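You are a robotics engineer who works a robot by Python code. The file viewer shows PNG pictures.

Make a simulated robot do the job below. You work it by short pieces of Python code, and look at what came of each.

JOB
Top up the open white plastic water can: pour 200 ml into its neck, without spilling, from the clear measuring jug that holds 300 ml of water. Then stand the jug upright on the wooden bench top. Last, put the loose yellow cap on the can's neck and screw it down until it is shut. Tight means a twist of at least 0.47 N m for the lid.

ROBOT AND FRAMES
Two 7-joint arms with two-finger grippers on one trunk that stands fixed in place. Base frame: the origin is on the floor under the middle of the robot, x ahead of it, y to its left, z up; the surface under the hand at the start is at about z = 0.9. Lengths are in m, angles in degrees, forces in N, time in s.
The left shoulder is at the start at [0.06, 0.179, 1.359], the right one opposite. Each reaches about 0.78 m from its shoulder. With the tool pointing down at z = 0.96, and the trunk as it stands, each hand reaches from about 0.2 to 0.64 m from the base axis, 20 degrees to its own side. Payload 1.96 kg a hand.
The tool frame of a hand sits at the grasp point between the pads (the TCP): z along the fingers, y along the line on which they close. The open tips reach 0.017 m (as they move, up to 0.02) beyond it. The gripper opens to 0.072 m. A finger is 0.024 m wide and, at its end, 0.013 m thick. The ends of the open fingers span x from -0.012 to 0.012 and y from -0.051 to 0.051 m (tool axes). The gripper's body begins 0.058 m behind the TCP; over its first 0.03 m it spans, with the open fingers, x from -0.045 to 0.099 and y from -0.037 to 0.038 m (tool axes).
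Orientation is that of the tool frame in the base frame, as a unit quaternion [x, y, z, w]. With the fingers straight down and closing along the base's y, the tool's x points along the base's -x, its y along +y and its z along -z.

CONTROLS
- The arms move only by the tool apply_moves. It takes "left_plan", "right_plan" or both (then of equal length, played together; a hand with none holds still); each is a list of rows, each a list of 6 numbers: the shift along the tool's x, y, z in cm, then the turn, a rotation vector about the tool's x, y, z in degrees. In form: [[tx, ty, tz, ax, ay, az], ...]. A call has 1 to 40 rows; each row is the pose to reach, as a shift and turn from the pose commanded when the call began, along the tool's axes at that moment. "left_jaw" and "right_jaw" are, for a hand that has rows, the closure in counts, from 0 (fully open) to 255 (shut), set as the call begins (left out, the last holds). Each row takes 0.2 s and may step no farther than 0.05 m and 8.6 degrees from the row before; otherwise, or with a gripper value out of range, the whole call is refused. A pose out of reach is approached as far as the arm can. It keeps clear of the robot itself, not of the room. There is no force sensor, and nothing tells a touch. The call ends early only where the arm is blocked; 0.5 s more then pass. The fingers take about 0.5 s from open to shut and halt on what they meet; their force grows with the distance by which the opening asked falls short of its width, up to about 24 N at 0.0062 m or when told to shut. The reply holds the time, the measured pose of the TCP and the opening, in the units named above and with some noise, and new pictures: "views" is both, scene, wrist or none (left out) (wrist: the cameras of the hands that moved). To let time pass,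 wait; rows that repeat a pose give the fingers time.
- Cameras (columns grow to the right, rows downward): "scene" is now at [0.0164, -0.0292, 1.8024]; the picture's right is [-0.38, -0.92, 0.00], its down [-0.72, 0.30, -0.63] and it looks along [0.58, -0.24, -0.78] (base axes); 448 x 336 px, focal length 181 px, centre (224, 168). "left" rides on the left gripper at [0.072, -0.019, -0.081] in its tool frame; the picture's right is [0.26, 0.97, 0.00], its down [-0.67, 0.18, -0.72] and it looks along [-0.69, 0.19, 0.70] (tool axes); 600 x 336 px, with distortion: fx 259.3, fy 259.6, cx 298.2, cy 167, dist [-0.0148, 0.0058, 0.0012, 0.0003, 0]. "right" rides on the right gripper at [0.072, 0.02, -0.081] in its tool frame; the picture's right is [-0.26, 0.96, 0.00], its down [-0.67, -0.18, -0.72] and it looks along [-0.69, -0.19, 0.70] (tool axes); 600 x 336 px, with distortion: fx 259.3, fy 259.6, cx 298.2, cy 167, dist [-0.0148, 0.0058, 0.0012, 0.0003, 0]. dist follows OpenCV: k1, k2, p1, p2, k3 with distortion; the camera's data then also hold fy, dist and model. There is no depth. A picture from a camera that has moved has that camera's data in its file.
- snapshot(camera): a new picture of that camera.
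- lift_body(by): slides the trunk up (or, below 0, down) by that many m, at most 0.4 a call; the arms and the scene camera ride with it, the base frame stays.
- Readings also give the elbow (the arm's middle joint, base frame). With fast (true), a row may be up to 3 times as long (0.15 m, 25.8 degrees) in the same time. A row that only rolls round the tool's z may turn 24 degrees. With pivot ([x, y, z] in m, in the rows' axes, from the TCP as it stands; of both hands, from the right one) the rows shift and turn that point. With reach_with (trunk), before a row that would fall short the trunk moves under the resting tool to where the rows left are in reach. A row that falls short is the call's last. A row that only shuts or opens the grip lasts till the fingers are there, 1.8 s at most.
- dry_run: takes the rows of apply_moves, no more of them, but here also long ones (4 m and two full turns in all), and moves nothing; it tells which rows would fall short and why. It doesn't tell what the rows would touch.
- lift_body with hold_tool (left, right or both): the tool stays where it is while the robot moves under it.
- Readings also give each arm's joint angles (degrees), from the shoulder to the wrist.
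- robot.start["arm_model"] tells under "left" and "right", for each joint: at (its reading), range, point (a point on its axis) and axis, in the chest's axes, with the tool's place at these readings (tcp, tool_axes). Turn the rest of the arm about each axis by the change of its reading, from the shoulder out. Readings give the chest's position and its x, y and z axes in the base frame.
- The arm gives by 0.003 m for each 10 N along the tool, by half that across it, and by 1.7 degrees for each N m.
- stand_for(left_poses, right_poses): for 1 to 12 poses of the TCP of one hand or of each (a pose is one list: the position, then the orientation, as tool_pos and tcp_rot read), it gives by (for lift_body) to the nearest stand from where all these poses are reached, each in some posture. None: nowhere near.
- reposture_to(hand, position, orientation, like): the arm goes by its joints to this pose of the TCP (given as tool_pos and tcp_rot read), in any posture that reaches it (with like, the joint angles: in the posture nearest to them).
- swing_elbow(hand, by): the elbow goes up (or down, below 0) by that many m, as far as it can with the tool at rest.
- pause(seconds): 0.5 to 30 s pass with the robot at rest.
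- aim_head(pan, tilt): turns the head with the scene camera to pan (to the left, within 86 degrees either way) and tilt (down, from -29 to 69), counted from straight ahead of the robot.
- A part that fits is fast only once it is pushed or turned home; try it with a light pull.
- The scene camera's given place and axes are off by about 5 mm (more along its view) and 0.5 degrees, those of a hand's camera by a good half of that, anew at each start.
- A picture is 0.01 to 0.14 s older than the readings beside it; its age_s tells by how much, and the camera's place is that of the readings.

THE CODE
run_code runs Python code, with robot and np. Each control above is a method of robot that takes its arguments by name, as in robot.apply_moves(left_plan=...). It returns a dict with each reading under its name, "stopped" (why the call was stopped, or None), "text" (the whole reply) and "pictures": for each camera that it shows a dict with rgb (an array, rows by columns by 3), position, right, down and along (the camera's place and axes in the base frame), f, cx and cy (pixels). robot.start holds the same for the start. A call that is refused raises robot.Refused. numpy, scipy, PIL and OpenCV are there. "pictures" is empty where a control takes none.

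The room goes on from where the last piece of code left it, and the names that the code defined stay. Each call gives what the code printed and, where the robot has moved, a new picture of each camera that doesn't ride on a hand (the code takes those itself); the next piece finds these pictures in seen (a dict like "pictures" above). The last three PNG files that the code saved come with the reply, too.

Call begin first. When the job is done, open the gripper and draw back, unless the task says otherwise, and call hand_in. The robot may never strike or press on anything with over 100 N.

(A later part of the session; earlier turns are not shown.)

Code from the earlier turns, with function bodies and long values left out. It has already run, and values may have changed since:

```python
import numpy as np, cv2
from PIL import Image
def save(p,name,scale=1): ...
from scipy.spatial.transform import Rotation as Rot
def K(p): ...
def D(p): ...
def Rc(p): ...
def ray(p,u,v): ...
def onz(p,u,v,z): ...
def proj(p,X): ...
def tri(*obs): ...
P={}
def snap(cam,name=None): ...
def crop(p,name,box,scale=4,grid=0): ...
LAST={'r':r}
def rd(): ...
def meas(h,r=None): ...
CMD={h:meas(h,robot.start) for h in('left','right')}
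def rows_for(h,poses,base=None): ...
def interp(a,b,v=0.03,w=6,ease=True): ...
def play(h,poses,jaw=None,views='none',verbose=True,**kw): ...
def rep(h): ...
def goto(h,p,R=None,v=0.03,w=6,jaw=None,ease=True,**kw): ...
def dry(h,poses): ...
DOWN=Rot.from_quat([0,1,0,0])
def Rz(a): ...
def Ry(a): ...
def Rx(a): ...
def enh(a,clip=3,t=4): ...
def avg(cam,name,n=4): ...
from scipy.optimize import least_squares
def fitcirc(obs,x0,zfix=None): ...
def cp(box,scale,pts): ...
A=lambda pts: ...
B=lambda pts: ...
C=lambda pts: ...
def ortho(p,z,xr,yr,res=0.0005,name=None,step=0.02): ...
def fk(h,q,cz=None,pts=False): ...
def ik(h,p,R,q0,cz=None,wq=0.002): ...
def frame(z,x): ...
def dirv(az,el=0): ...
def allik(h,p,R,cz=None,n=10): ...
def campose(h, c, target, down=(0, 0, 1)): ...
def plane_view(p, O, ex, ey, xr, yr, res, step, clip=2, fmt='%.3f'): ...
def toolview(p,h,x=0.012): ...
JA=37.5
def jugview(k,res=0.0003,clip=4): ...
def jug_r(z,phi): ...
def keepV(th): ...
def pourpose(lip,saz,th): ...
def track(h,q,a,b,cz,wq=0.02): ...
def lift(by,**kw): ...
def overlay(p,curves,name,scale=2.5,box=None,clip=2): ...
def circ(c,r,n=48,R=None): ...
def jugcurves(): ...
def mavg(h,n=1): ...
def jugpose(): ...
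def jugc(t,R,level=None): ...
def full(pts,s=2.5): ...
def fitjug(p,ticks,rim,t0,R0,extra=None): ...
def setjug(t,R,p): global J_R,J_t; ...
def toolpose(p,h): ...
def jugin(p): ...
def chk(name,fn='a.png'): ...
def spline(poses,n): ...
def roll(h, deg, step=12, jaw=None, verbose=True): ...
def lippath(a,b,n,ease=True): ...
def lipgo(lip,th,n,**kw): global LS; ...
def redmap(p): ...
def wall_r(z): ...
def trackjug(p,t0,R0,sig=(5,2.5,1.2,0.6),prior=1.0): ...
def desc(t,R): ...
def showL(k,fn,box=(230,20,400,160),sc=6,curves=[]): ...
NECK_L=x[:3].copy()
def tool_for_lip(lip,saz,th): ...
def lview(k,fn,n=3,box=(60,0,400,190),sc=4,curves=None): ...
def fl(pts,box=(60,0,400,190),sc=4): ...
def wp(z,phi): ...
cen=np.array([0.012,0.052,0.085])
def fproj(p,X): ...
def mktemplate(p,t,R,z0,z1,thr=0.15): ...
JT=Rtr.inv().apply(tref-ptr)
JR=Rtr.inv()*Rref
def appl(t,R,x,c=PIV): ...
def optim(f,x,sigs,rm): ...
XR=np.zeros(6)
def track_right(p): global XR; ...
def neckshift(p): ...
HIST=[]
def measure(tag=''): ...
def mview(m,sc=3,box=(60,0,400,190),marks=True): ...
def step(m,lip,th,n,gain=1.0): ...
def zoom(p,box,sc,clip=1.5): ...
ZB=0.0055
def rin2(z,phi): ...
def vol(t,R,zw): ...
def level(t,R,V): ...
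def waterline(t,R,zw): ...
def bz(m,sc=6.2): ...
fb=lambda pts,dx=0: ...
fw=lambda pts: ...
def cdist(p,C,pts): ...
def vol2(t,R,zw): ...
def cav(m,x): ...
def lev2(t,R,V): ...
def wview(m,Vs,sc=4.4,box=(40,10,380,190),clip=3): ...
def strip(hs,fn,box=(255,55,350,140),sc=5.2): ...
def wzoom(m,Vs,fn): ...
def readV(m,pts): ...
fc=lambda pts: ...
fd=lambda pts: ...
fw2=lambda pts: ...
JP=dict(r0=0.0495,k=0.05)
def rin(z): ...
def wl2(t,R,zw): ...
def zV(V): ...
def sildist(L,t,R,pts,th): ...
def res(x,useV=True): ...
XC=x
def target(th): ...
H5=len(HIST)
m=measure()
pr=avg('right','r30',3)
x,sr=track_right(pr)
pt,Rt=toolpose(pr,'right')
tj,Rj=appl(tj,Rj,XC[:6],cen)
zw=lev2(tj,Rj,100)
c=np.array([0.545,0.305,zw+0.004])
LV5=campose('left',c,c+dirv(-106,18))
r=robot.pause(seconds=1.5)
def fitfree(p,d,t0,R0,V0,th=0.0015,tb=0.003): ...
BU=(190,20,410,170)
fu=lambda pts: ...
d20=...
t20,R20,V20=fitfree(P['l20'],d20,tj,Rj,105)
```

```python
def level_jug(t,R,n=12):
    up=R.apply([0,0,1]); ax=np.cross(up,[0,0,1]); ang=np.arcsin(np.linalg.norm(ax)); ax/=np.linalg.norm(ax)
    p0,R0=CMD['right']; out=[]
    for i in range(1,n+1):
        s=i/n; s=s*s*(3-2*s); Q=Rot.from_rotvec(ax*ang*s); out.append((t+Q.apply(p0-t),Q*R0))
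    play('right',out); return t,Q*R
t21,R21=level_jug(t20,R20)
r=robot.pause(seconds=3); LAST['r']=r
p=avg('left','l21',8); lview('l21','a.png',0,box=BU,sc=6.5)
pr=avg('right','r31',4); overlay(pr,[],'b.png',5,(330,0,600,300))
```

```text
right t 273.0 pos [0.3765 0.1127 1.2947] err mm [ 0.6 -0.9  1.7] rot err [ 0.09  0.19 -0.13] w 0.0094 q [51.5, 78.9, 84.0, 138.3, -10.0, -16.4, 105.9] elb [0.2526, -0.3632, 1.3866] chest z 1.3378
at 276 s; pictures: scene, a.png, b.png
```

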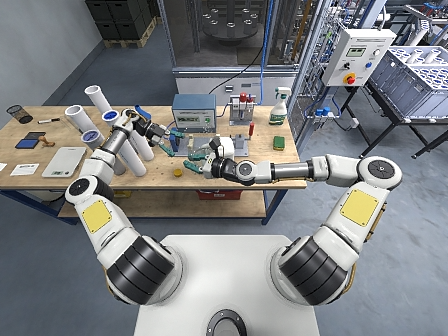

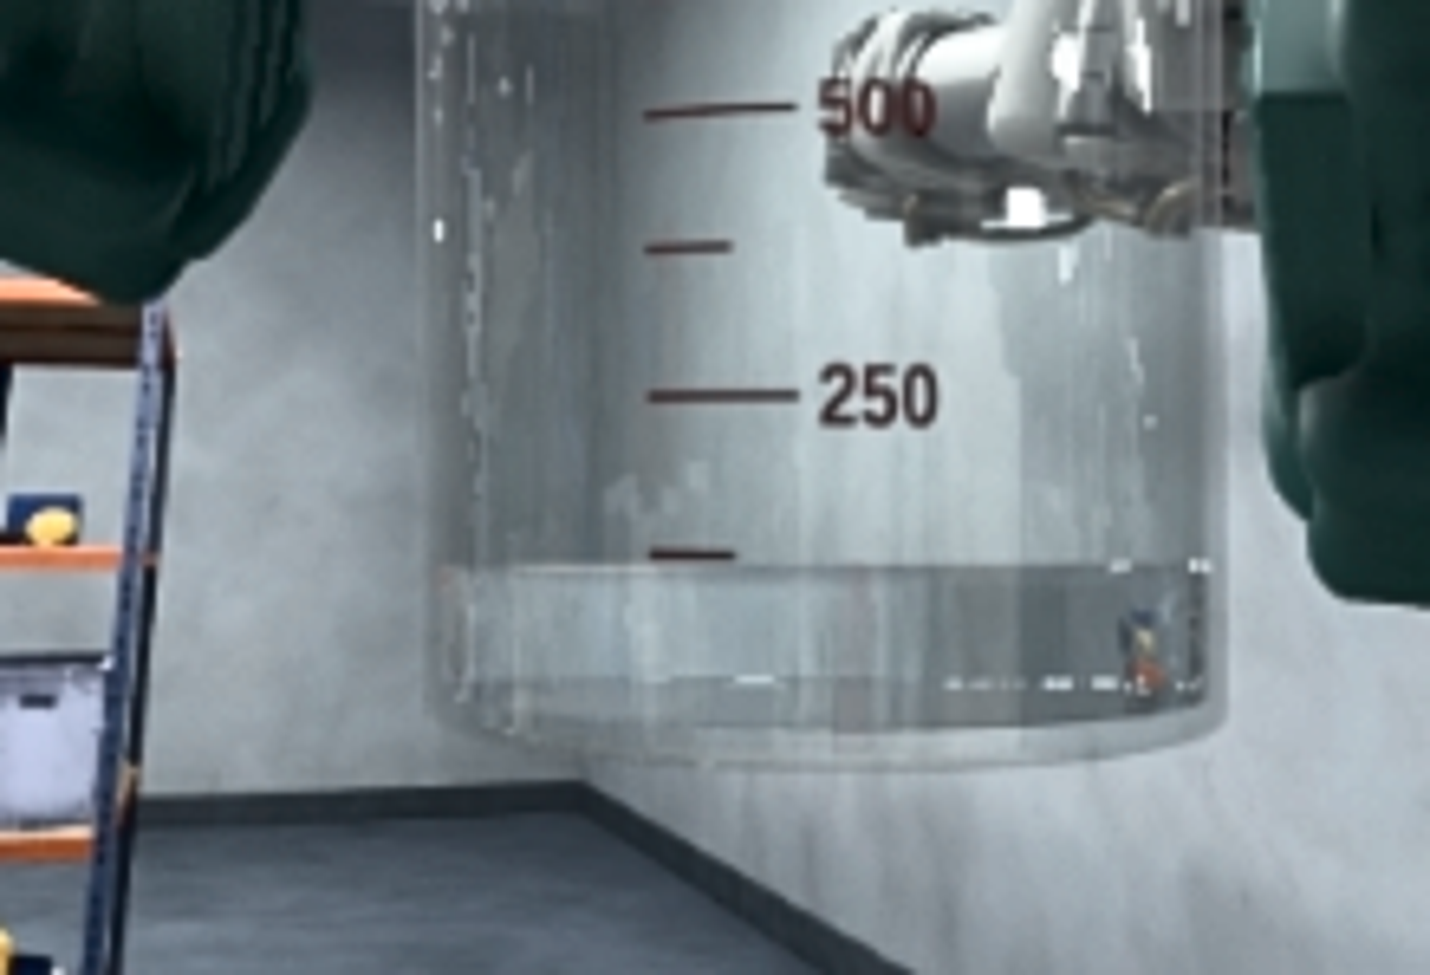

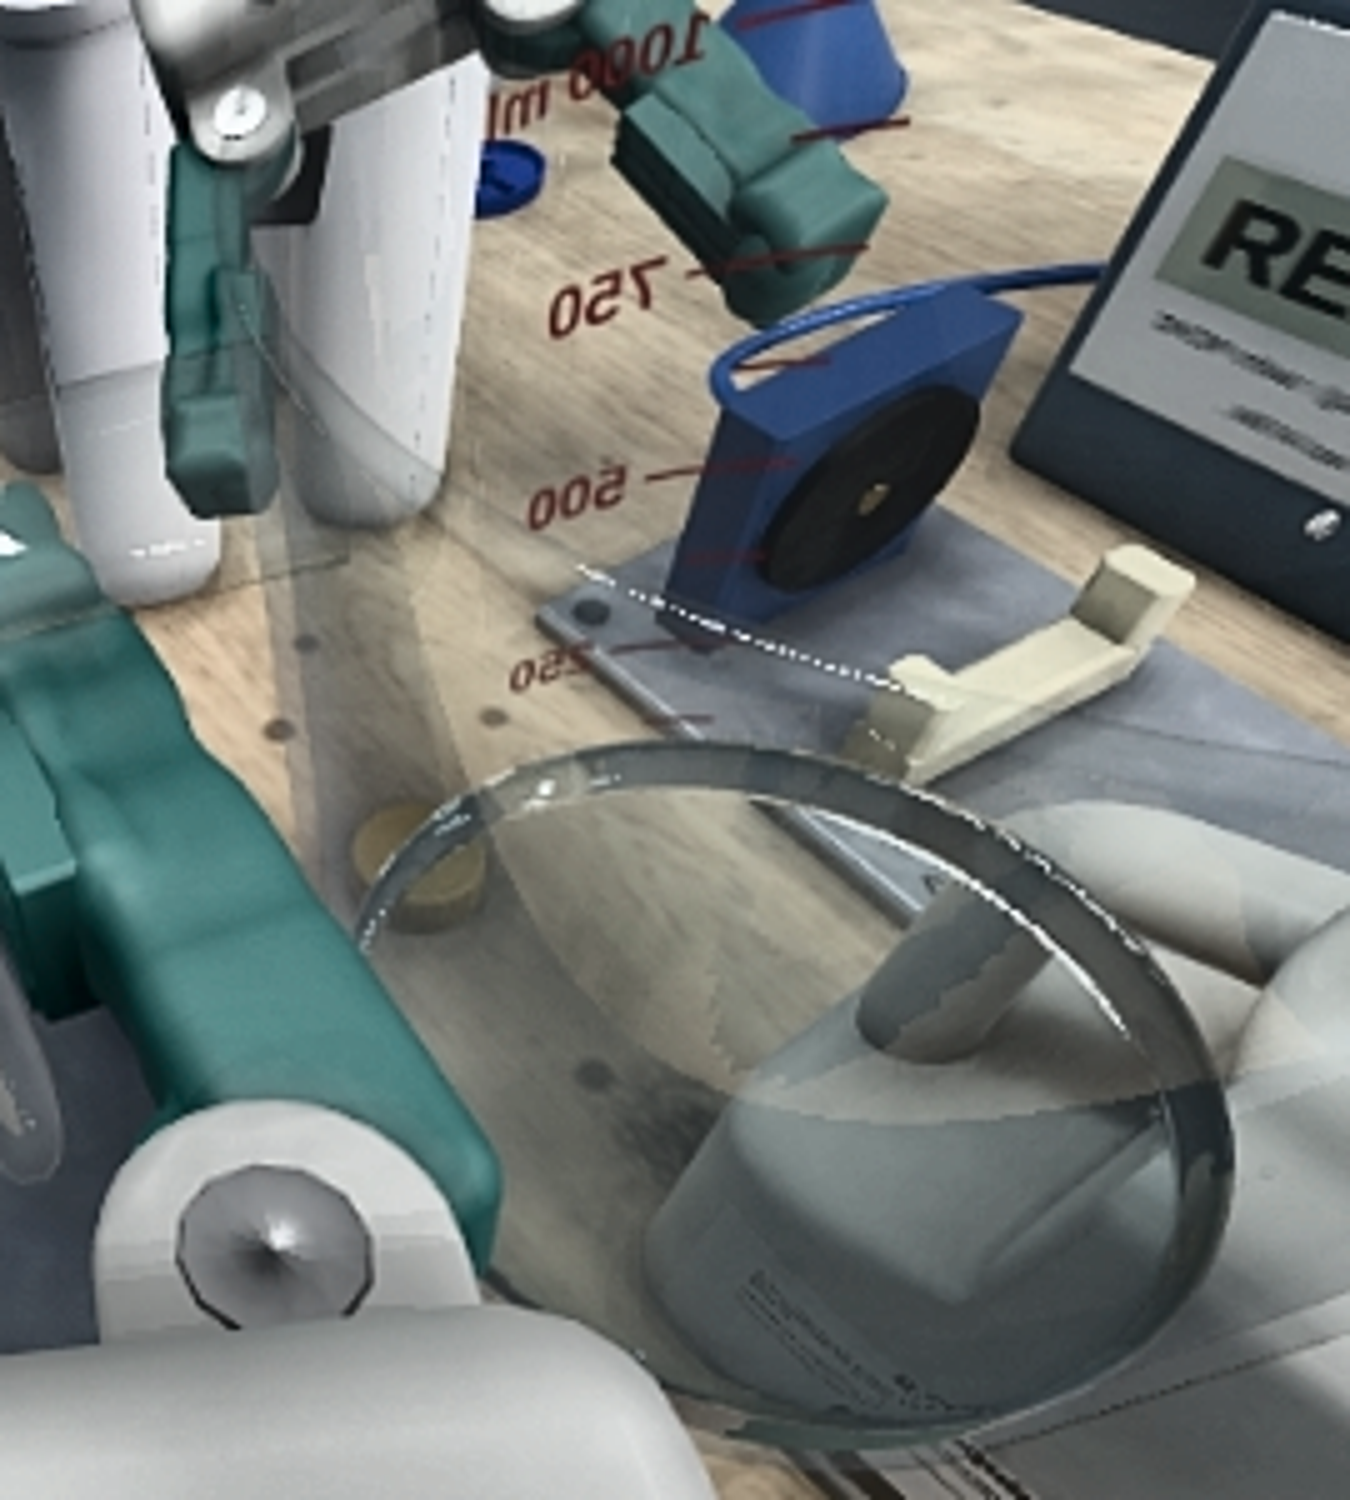

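```python
B3=(50,40,250,220)
lview('l3','a.png',0,box=B3,sc=6.5)
d21=dict(bot=fu([(480,708),(560,721),(700,729),(850,729),(1000,725),(1130,713),(1195,703)]),wl=fu([(470,568),(700,567),(850,567),(1000,566),(1160,566)]),
  sil=fu([(427,680),(420,300),(416,50),(1227,680),(1226,300)]),tk=[(v,ph,fu([q])[0]) for v,ph,q in[(125,65,(650,555)),(125,75.5,(735,555)),(250,65,(648,398)),(250,83.5,(799,395)),(375,65,(646,249)),(375,75.5,(731,246)),(500,65,(644,115)),(500,83.5,(796,106))]])
t21,R21,V21=fitfree(P['l21'],d21,t21,R21,110)
```

```text
V 102.4 [-2.1  0.3  0.2  1.2  3.2 -0.8] rms 0.33
tilt 2.11 toward az 66.5; spout side roll -2.1; lip [0.5405 0.0717 1.321 ] lip-neck mm [-61.5  25.7 160. ]
at 276 s; pictures: a.png
```

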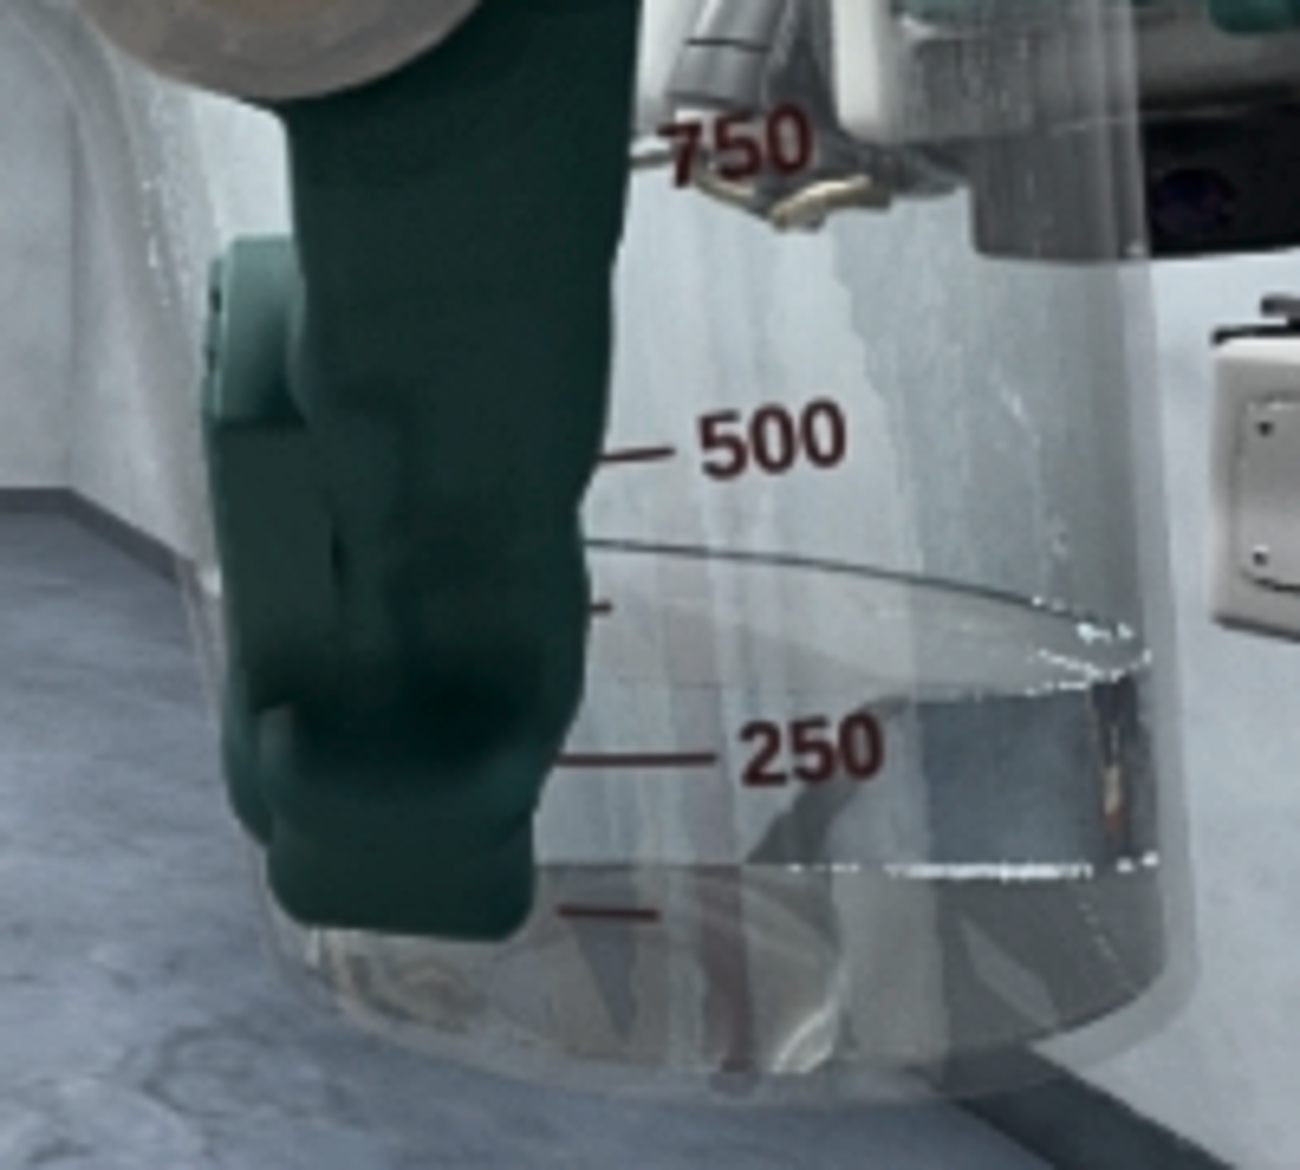

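```python
cj=t21+R21.apply([0,0,0.02]); c=cj+0.245*dirv(120); c[2]=1.197; LV6=campose('left',c,c+dirv(-60,18)); print(c,LV6[0])
mid=campose('left',np.array([0.46,0.335,1.197]),np.array([0.46,0.335,1.197])+dirv(-85,18))
dry('left',[mid,LV6])
goto('left',*mid,v=0.02); goto('left',*LV6,v=0.02)
r=robot.pause(seconds=1.0); LAST['r']=r
p=avg('left','l22',8); lview('l22','a.png',0,box=BU,sc=6.5)
lview('l21','b.png',0,box=BU,sc=6.5,curves=[wl2(t21,R21,lev2(t21,R21,V21))[::2],circ(t21+R21.apply([0,0,ZB]),rin(ZB),60,R21)])
```

```text
[0.345  0.2981 1.197 ] [0.3975 0.2057 1.2254]
every row is in reach
left t 277.9 pos [0.4668 0.2284 1.2235] err mm [-1.7 -0.6 -1.9] rot err [0.12 0.23 0.  ] w 0.072 q [80.5, 96.4, 90.9, 95.2, 144.1, -73.6, 85.5] elb [0.139, 0.4352, 1.3073] chest z 1.3378
left t 279.6 pos [0.3973 0.204  1.2255] err mm [-0.2 -1.7  0.1] rot err [0.09 0.14 0.32] w 0.072 q [107.2, 90.7, 85.5, 131.9, 136.3, -41.5, 105.2] elb [0.0123, 0.4478, 1.3327] chest z 1.3376
at 281 s; pictures: scene, a.png, b.png
```

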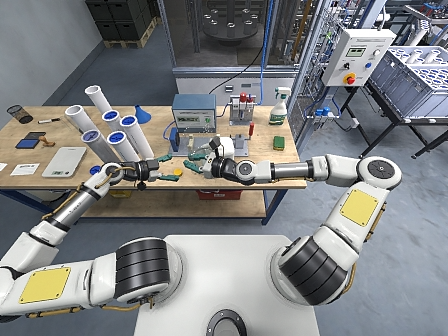

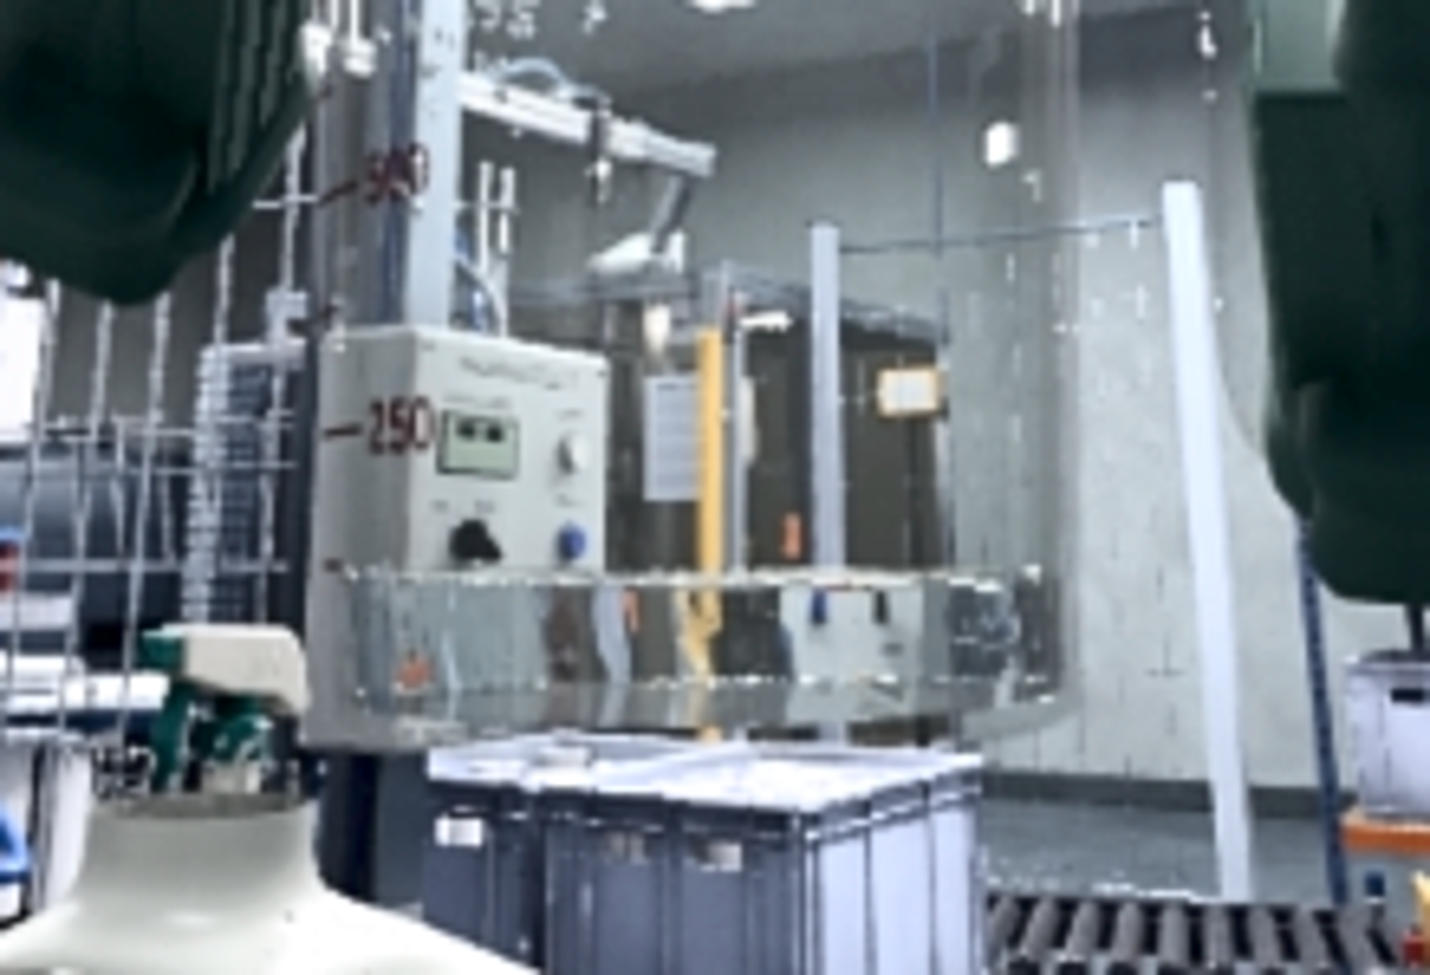

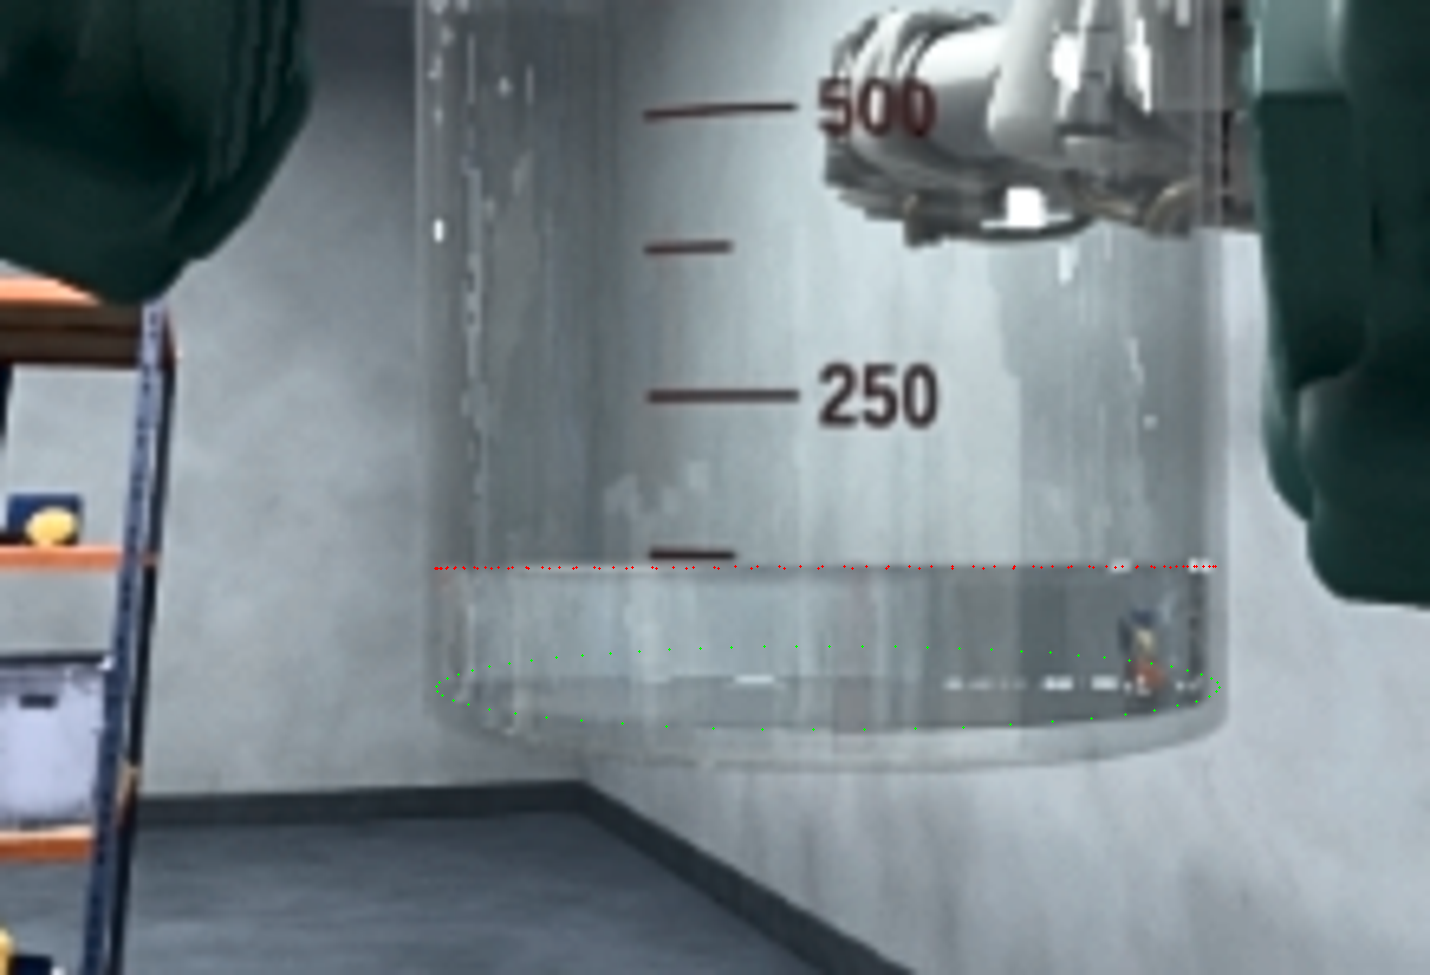

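```python
def fitmulti(obs,t0,R0,V0,th=0.0015):
    n=len(obs)
    def rs(x):
        out=list(x[:3]/8)+list(x[3:6]/15)+list(x[7:]/1.5); V=x[6]*10
        for i,(p,d) in enumerate(obs):
            t,R=appl(t0,R0,x[:6],cen)
            if i: t=t+x[7+3*(i-1):10+3*(i-1)]*.001
            if d.get('bot'): out+=cdist(p,circ(t+R.apply([0,0,ZB]),rin(ZB),90,R),d['bot'])
            if d.get('wl'): out+=cdist(p,wl2(t,R,lev2(t,R,V)),d['wl'])
            if d.get('sil'): out+=sildist(p,t,R,d['sil'],th)
            for Vt,ph,uv in d['tk']:
                z=zV(Vt); out+=list(fproj(p,(t+R.apply([(rin(z)+th)*np.cos(np.radians(ph)),(rin(z)+th)*np.sin(np.radians(ph)),z]))[None])[0]-uv)
        return out
    s=least_squares(rs,np.r_[np.zeros(6)+.01,V0/10,np.zeros(3*(n-1))+.01],jac='3-point'); t,R=appl(t0,R0,s.x[:6],cen)
    print('V',round(s.x[6]*10,1),np.round(s.x,1),'rms',np.sqrt(np.mean(s.fun**2)).round(2)); desc(t,R); return t,R,s.x[6]*10
d22=dict(bot=fu([(360,714),(460,723),(600,727),(800,724),(950,716),(1050,700)]),wl=fu([(400,570),(700,570),(1000,568)]),sil=fu([(1078,100),(1079,400),(1078,680),(305,700)]),
  tk=[(v,ph,fu([q])[0]) for v,ph,q in[(250,65,(323,433)),(250,83.5,(361,430)),(500,83.5,(357,186)),(125,65,(326,566))]])
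t21,R21,V21=fitmulti([(P['l21'],d21),(P['l22'],d22)],t21,R21,105)
f3=lambda pts: fl(pts,B3,6.5)
d3=dict(bot=f3([(350,1000),(450,1040),(600,1066),(780,1076),(950,1063),(1080,1030),(1160,975)]),wl=f3([(590,540),(750,556),(900,578),(1040,605),(1140,655),(1060,690),(960,699),(800,695),(620,678)]),
  sil=f3([(1197,940),(1170,560),(1135,100),(265,930),(200,660)]),tk=[(v,ph,f3([q])[0]) for v,ph,q in[(125,65,(558,911)),(125,75.5,(659,915)),(250,83.5,(716,759)),(375,75.5,(612,607)),(500,83.5,(675,451))]])
_=fitmulti([(P['l3'],d3)],np.array([0.447,0.085,1.16]),Rz(-15)*Ry(7),300)
```

```text
V 112.8 [ 1.4 -0.2 -0.2 -0.1 -1.4  0.2 11.3 -1.2  1.2 -0.9] rms 0.55
tilt 0.72 toward az 66.6; spout side roll -0.7; lip [0.5392 0.0689 1.3203] lip-neck mm [-62.8  22.9 159.3]
V 293.4 [-0.6  2.1  1.4  2.7  3.7  5.1 29.3] rms 0.52
tilt 9.15 toward az -11.3; spout side roll -0.4; lip [0.5422 0.0655 1.297 ] lip-neck mm [-59.8  19.5 136. ]
at 281 s; pictures: none, as the robot has not moved
```

```python
goto('left',*mid,v=0.02); goto('left',*LV5,v=0.02)
p0,R0=CMD['right']; UP0=(p0.copy(),R0); cj=t21.copy()
def yawjug(a,shift=(0,0,0)): return (cj+np.array(shift)+Rz(a).apply(UP0[0]-cj),Rz(a)*UP0[1])
Ya=yawjug(-42,(-0.003,-0.012,0)); Yb=yawjug(25); print(Ya[0],Yb[0]); dry('right',[Ya,UP0,Yb])
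pr0=avg('right','r32',4)
play('right',spline([CMD['right'],yawjug(-21,(-0.002,-0.01,0)),Ya],24))
r=robot.pause(seconds=3); LAST['r']=r
p=avg('left','l23',8); lview('l23','a.png',0,box=BU,sc=6.5); pra=avg('right','r33',4)
play('right',spline([CMD['right'],yawjug(-21,(-0.002,-0.01,0)),UP0,Yb],36))
r=robot.pause(seconds=3); LAST['r']=r
p=avg('left','l24',8); lview('l24','b.png',0,box=BU,sc=6.5); prb=avg('right','r34',4)
for q in(pr0,pra,prb): print(track_right(q))
```

```text
left t 282.3 pos [0.4676 0.2272 1.2254] err mm [-0.9 -1.8 -0. ] rot err [0.11 0.09 0.08] w 0.072 q [80.3, 96.1, 91.0, 95.1, 144.5, -73.5, 85.5] elb [0.1405, 0.4353, 1.3114] chest z 1.3376
left t 283.8 pos [0.5136 0.2001 1.2247] err mm [-1.3 -2.9 -0.7] rot err [-0.26  0.35 -0.02] w 0.072 q [55.1, 95.0, 92.4, 64.9, 146.9, -95.7, 71.9] elb [0.2408, 0.3768, 1.3188] chest z 1.3373
[0.4149 0.1558 1.293 ] [0.3727 0.0723 1.293 ]
every row is in reach
right t 289.1 pos [0.415  0.1565 1.294 ] err mm [0.1 0.7 1. ] rot err [-0.11  0.15  0.08] w 0.0102 q [17.7, 71.8, 80.7, 130.4, 13.8, -79.6, 107.4] elb [0.3135, -0.2255, 1.4165] chest z 1.3378
right t 299.6 pos [0.374  0.0727 1.2943] err mm [1.3 0.4 1.3] rot err [-0.1   0.03 -0.18] w 0.0102 q [58.0, 91.2, 87.7, 125.2, -18.1, 28.3, 103.1] elb [0.2308, -0.3859, 1.3316] chest z 1.3392
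(array([-0.0044,  2.3689, -1.5401,  0.0902, -0.1806,  0.1085]), np.float64(0.1981251119065934))
(array([ 0.8449,  3.3678, -0.8509,  0.1859,  0.1135, -0.0737]), np.float64(0.19695511955165568))
(array([ 1.5216,  3.8186, -0.7807,  0.1684,  0.069 ,  0.1087]), np.float64(0.17796169628357217))
at 303 s; pictures: scene, a.png, b.png
```

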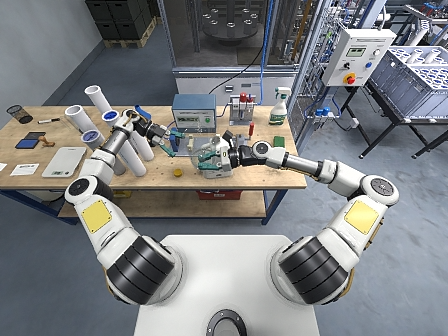

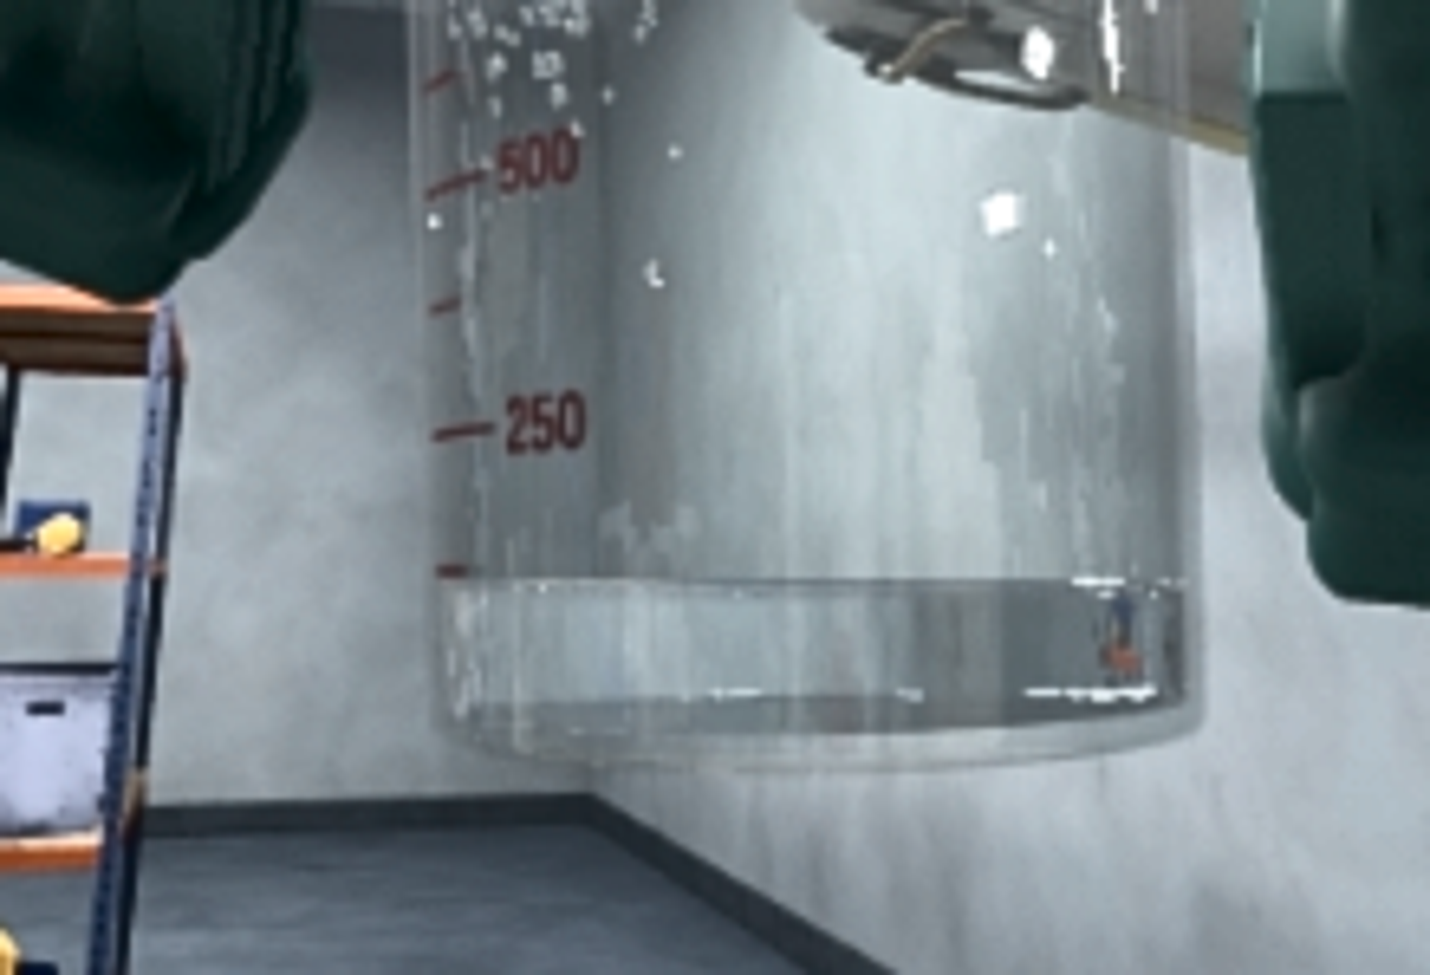

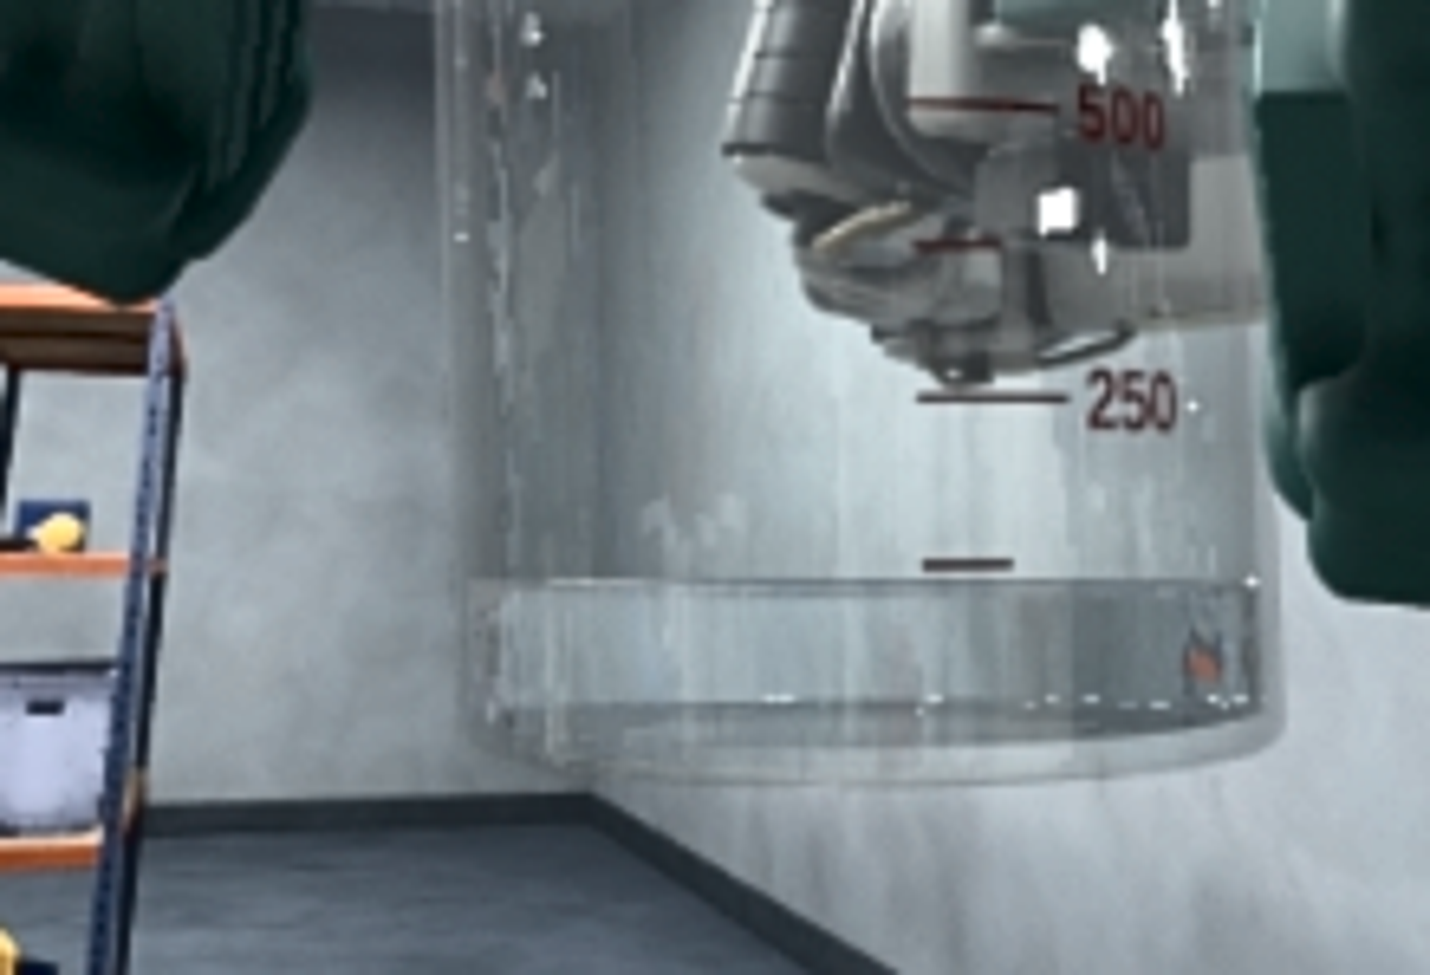

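```python
d23=dict(bot=fu([(560,730),(700,735),(850,733),(1000,727),(1100,717),(1170,706)]),wl=fu([(500,580),(700,581),(900,581),(1100,581)]),sil=fu([(407,30),(420,330),(433,690),(1188,100),(1196,400),(1205,690)]),
  tk=[(v,ph,fu([q])[0]) for v,ph,q in[(125,65,(436,571)),(125,75.5,(466,571)),(250,65,(433,436)),(250,83.5,(494,429)),(375,65,(431,310)),(375,75.5,(460,304)),(500,65,(428,192)),(500,83.5,(486,174)),(625,65,(425,91)),(625,75.5,(457,74))]])
d24=dict(bot=fu([(620,738),(760,745),(900,745),(1050,740),(1170,728),(1245,714)]),wl=fu([(520,581),(700,581),(900,580),(1100,580),(1230,580)]),sil=fu([(436,30),(445,330),(458,700),(1284,690)]),
  tk=[(v,ph,fu([q])[0]) for v,ph,q in[(125,65,(923,565)),(125,75.5,(1013,564)),(250,65,(917,398)),(250,83.5,(1069,398)),(375,65,(914,245)),(375,75.5,(1001,245)),(500,65,(907,101)),(500,83.5,(1058,109))]])
def rpose(k):
    global XR
    x,s=track_right(P[k]); pt,Rt=toolpose(P[k],'right'); return appl(pt+Rt.apply(JT),Rt*JR,x)
OBS=[(P['l21'],d21,rpose('r31')),(P['l23'],d23,rpose('r33')),(P['l24'],d24,rpose('r34')),(P['l20'],d20,rpose('r30'))]
def fitlinked(obs,sr=0.5,free_geo=True):
    n=len(obs); sv=dict(JP)
    def rs(x):
        V=x[6]*10; JP['r0']=sv['r0']+x[7]*.001; JP['k']=sv['k']+x[8]*.01; th=0.0015+x[9]*.001; dz=x[10]*.001
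        out=list(x[:3]/8)+list(x[3:6]/15)+[x[7]/.7,x[8]/.7,x[9]/.5,x[10]/.7]
        for i,(p,d,(t0,R0)) in enumerate(obs):
            e=x[11+6*i:17+6*i]; out+=list(e[:3]/sr)+list(e[3:]/1.5)
            t,R=appl(t0,R0,x[:6]+e,cen)
            out+=cdist(p,circ(t+R.apply([0,0,ZB+dz]),rin(ZB),90,R),d['bot'])+cdist(p,wl2(t,R,lev2(t,R,V)),d['wl'])+sildist(p,t,R,d['sil'],th)
            for Vt,ph,uv in d['tk']:
                z=zV(Vt); out+=list(fproj(p,(t+R.apply([(rin(z)+th)*np.cos(np.radians(ph)),(rin(z)+th)*np.sin(np.radians(ph)),z]))[None])[0]-uv)
        return np.array(out)
    s=least_squares(rs,np.r_[XC[:6],10.5,np.zeros(4+6*n)+.01],diff_step=None,jac='2-point',max_nfev=25); x=s.x
    cov=np.linalg.inv(s.jac.T@s.jac)*0.25
    print('V %.1f +- %.1f'%(x[6]*10,10*np.sqrt(cov[6,6])),np.round(x[:11],2),'rms',np.sqrt(np.mean(s.fun**2)).round(2))
    for i,(p,d,(t0,R0)) in enumerate(obs): desc(*appl(t0,R0,x[:6]+x[11+6*i:17+6*i],cen))
    JP.update(sv); return x
xl=fitlinked(OBS)
```

```text
V 103.7 +- 2.0 [-1.06  1.69  2.71 -3.03 -3.27 -1.23 10.37 -0.16  1.27 -0.24 -0.16] rms 0.37
tilt 1.93 toward az 69.4; spout side roll -1.9; lip [0.5403 0.072  1.3212] lip-neck mm [-61.7  26.  160.2]
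tilt 1.63 toward az 11.9; spout side roll -1.5; lip [0.5121 0.0179 1.3183] lip-neck mm [-89.9 -28.1 157.3]
tilt 1.66 toward az 33.7; spout side roll -0.6; lip [0.5403 0.1075 1.3176] lip-neck mm [-61.7  61.5 156.6]
tilt 7.35 toward az -37.7; spout side roll 2.9; lip [0.5522 0.0565 1.3116] lip-neck mm [-49.8  10.5 150.6]
at 303 s; pictures: none, as the robot has not moved
```

```python
goto('left',CMD['left'][0]+[-0.03,0.03,0.07],v=0.025)
goto('left',[0.47,0.26,1.42],Rz(255)*DOWN,v=0.03)
XCJ=xl[:6]
def jug_in_tool(name):
    p=avg('right',name,3); x,s=track_right(p); t,R=appl(JT,JR,x); t,R=appl(t,R,XCJ,cen); print('inhand',np.round(x,1),round(s,2),'t',t); return t,R
jt,jR=jug_in_tool('r35')
def tool_for_jug(t,az):
    Rt=Rz(az)*jR.inv(); return np.array(t)-Rt.apply(jt),Rt
print(CMD['right'][0]+CMD['right'][1].apply(jt))
Wb=[tool_for_jug([0.465,0.03,1.185],-25),tool_for_jug([0.50,-0.07,1.19],-45),tool_for_jug([0.56,-0.19,1.19],-70),tool_for_jug([0.60,-0.31,1.17],-105),tool_for_jug([0.598,-0.355,1.14],JA-180)]
for w in Wb: print(w[0])
dry('right',Wb)
```

```text
left t 304.0 pos [0.4843 0.2329 1.2946] err mm [-0.6 -0.1 -0.8] rot err [-0.16  0.22  0.28] w 0.072 q [62.6, 89.0, 96.8, 70.7, 151.9, -99.9, 77.3] elb [0.2148, 0.4037, 1.3469] chest z 1.3392
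left t 307.8 pos [0.4694 0.2571 1.4205] err mm [-0.6 -2.9  0.5] rot err [-0.12  0.34 -0.27] w 0.072 q [64.5, 48.5, 97.1, 78.6, 130.4, -102.9, 96.4] elb [0.1763, 0.3434, 1.5183] chest z 1.3375
inhand [ 1.2  3.7 -0.8  0.1  0.2 -0. ] 0.21 t [-0.1183  0.0935  0.0256]
[0.4656 0.0886 1.1726]
[0.3773 0.0711 1.3034]
[ 0.4317 -0.0014  1.3084]
[ 0.5271 -0.099   1.3084]
[ 0.6252 -0.2165  1.2884]
[ 0.6749 -0.2962  1.2584]
right hand would fall short: row 2 (row 2: joint 4 at its end (1 is at the shoulder); short by 0.08 m and 18.0 degrees; another posture of the arm reaches the last pose; with reach_with the robot looks for a place from which the rows are in reach)
at 308 s; pictures: scene
```

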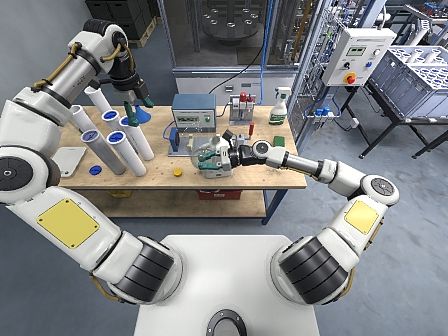

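```python
Wb=[tool_for_jug([0.48,0.02,1.19],-10),tool_for_jug([0.515,-0.08,1.195],-25),tool_for_jug([0.58,-0.19,1.19],-55),tool_for_jug([0.615,-0.30,1.17],-98),tool_for_jug([0.598,-0.355,1.14],JA-180)]
path=spline([CMD['right']]+Wb,78)
r=dry('right',path[1::2])
q=np.array(rd()['right_joint angles'])
for w in path[::6]+[path[-1]]:
    q,e=ik('right',w[0],w[1],q,wq=0.02); print(np.round(q),round(e,1))
```

```text
every row is in reach
[ 58.  92.  87. 125. -18.  28. 103.] 0.0
[ 60.  90.  87. 128. -18.  23. 104.] 0.0
[ 66.  87.  87. 135. -18.  11. 106.] 0.0
[ 74.  83.  88. 141. -16.   2. 107.] 0.0
[ 82.  83.  88. 140. -16.   2. 108.] 0.0
[ 83.  80.  87. 137. -14.  -7. 109.] 0.0
[ 77.  74.  84. 133.  -8. -25. 109.] 0.0
[ 69.  72.  81. 126.   0. -42. 107.] 0.0
[ 60.  73.  78. 117.   7. -57. 106.] 0.0
[ 52.  76.  76. 106.  12. -71. 105.] 0.0
[ 43.  79.  74.  94.  16. -82. 104.] 0.0
[ 37.  82.  73.  81.  18. -89. 104.] 0.0
[ 32.  85.  73.  71.  19. -92. 103.] 0.0
[ 30.  85.  73.  68.  19. -93. 103.] 0.0
at 308 s; pictures: scene
```

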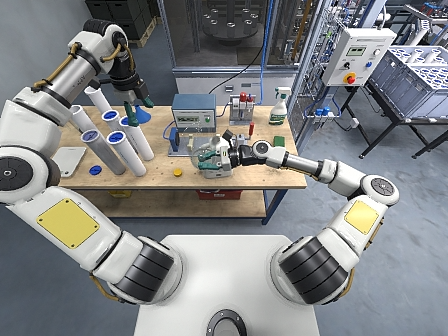

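```python
r=play('right',spline([CMD['right']]+Wb[:3],40))
if not r['stopped']:
    r=play('right',spline([CMD['right']]+Wb[3:],40))
jt,jR=jug_in_tool('r36'); overlay(P['r36'],[],'a.png',2)
```

```text
right t 315.9 pos [ 0.5244 -0.1119  1.3107] err mm [-0.2 -1.3  2.3] rot err [ 0.02 -0.06  0.33] w 0.0102 q [77.3, 72.5, 83.8, 132.9, -8.9, -25.8, 111.6] elb [0.149, -0.4212, 1.417] chest z 1.3381
right t 324.2 pos [ 0.6754 -0.2982  1.2592] err mm [ 0.5 -2.   0.8] rot err [0.01 0.05 0.15] w 0.0102 q [30.1, 82.1, 69.4, 69.0, 23.3, -92.1, 105.1] elb [0.3097, -0.286, 1.3644] chest z 1.3373
inhand [ 1.2  4.1 -1.3  0.1 -0.1  0.1] 0.21 t [-0.1191  0.0925  0.0244]
at 324 s; pictures: scene, a.png
```

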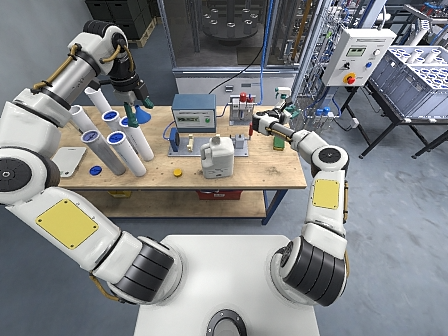

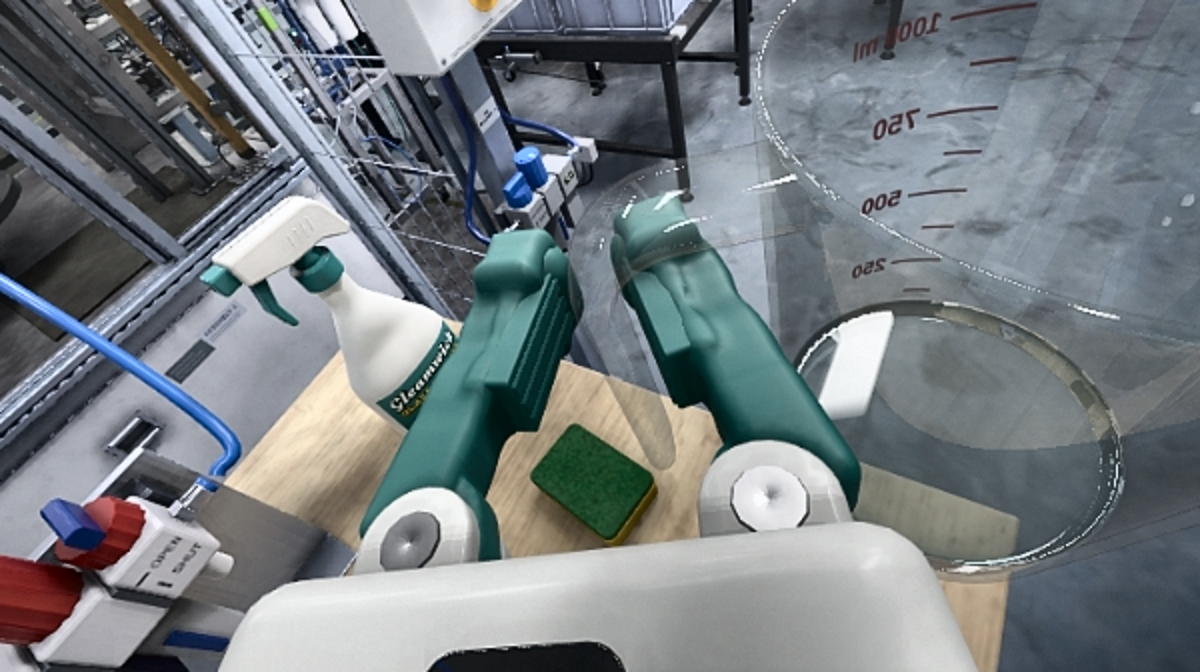

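```python
lift(-0.18)
jt,jR=jug_in_tool('r37')
goto('right',*tool_for_jug([0.598,-0.355,0.915],JA-180),v=0.008)
jt,jR=jug_in_tool('r38'); pt,Rt=toolpose(P['r38'],'right'); print('jug',pt+Rt.apply(jt)); desc(pt+Rt.apply(jt),Rt*jR)
overlay(P['r38'],[],'a.png',2)
```

```text
lift None -0.1774
left t 327.0 pos [0.4683 0.2573 1.24  ] err mm [-1.7 -2.7  0. ] rot err [-0.21  0.27 -0.27] w 0.072 q [64.9, 49.5, 98.1, 79.5, 129.6, -102.9, 97.1] elb [0.179, 0.3466, 1.3384] chest z 1.1599
right t 327.0 pos [ 0.6746 -0.2969  1.0814] err mm [-0.3 -0.7  3. ] rot err [0.01 0.05 0.15] w 0.0102 q [30.0, 82.3, 69.4, 68.8, 23.2, -92.1, 105.1] elb [0.307, -0.2847, 1.183] chest z 1.1599
inhand [ 1.3  4.2 -1.3  0.2  0.1  0. ] 0.2 t [-0.1193  0.0924  0.0248]
right t 329.0 pos [ 0.6746 -0.2981  1.0356] err mm [-0.5 -1.8  2.3] rot err [0.24 0.1  0.19] w 0.0102 q [28.7, 86.7, 66.5, 66.5, 21.1, -90.6, 108.6] elb [0.3122, -0.2799, 1.162] chest z 1.1598
inhand [ 1.2  4.2 -1.3  0.1 -0.   0.1] 0.2 t [-0.1192  0.0925  0.0245]
jug [ 0.5988 -0.3548  0.9178]
tilt 0.05 toward az -135.2; spout side roll -0.0; lip [ 0.5405 -0.3997  1.0622] lip-neck mm [ -61.5 -445.7  -98.8]
at 329 s; pictures: scene, a.png
```

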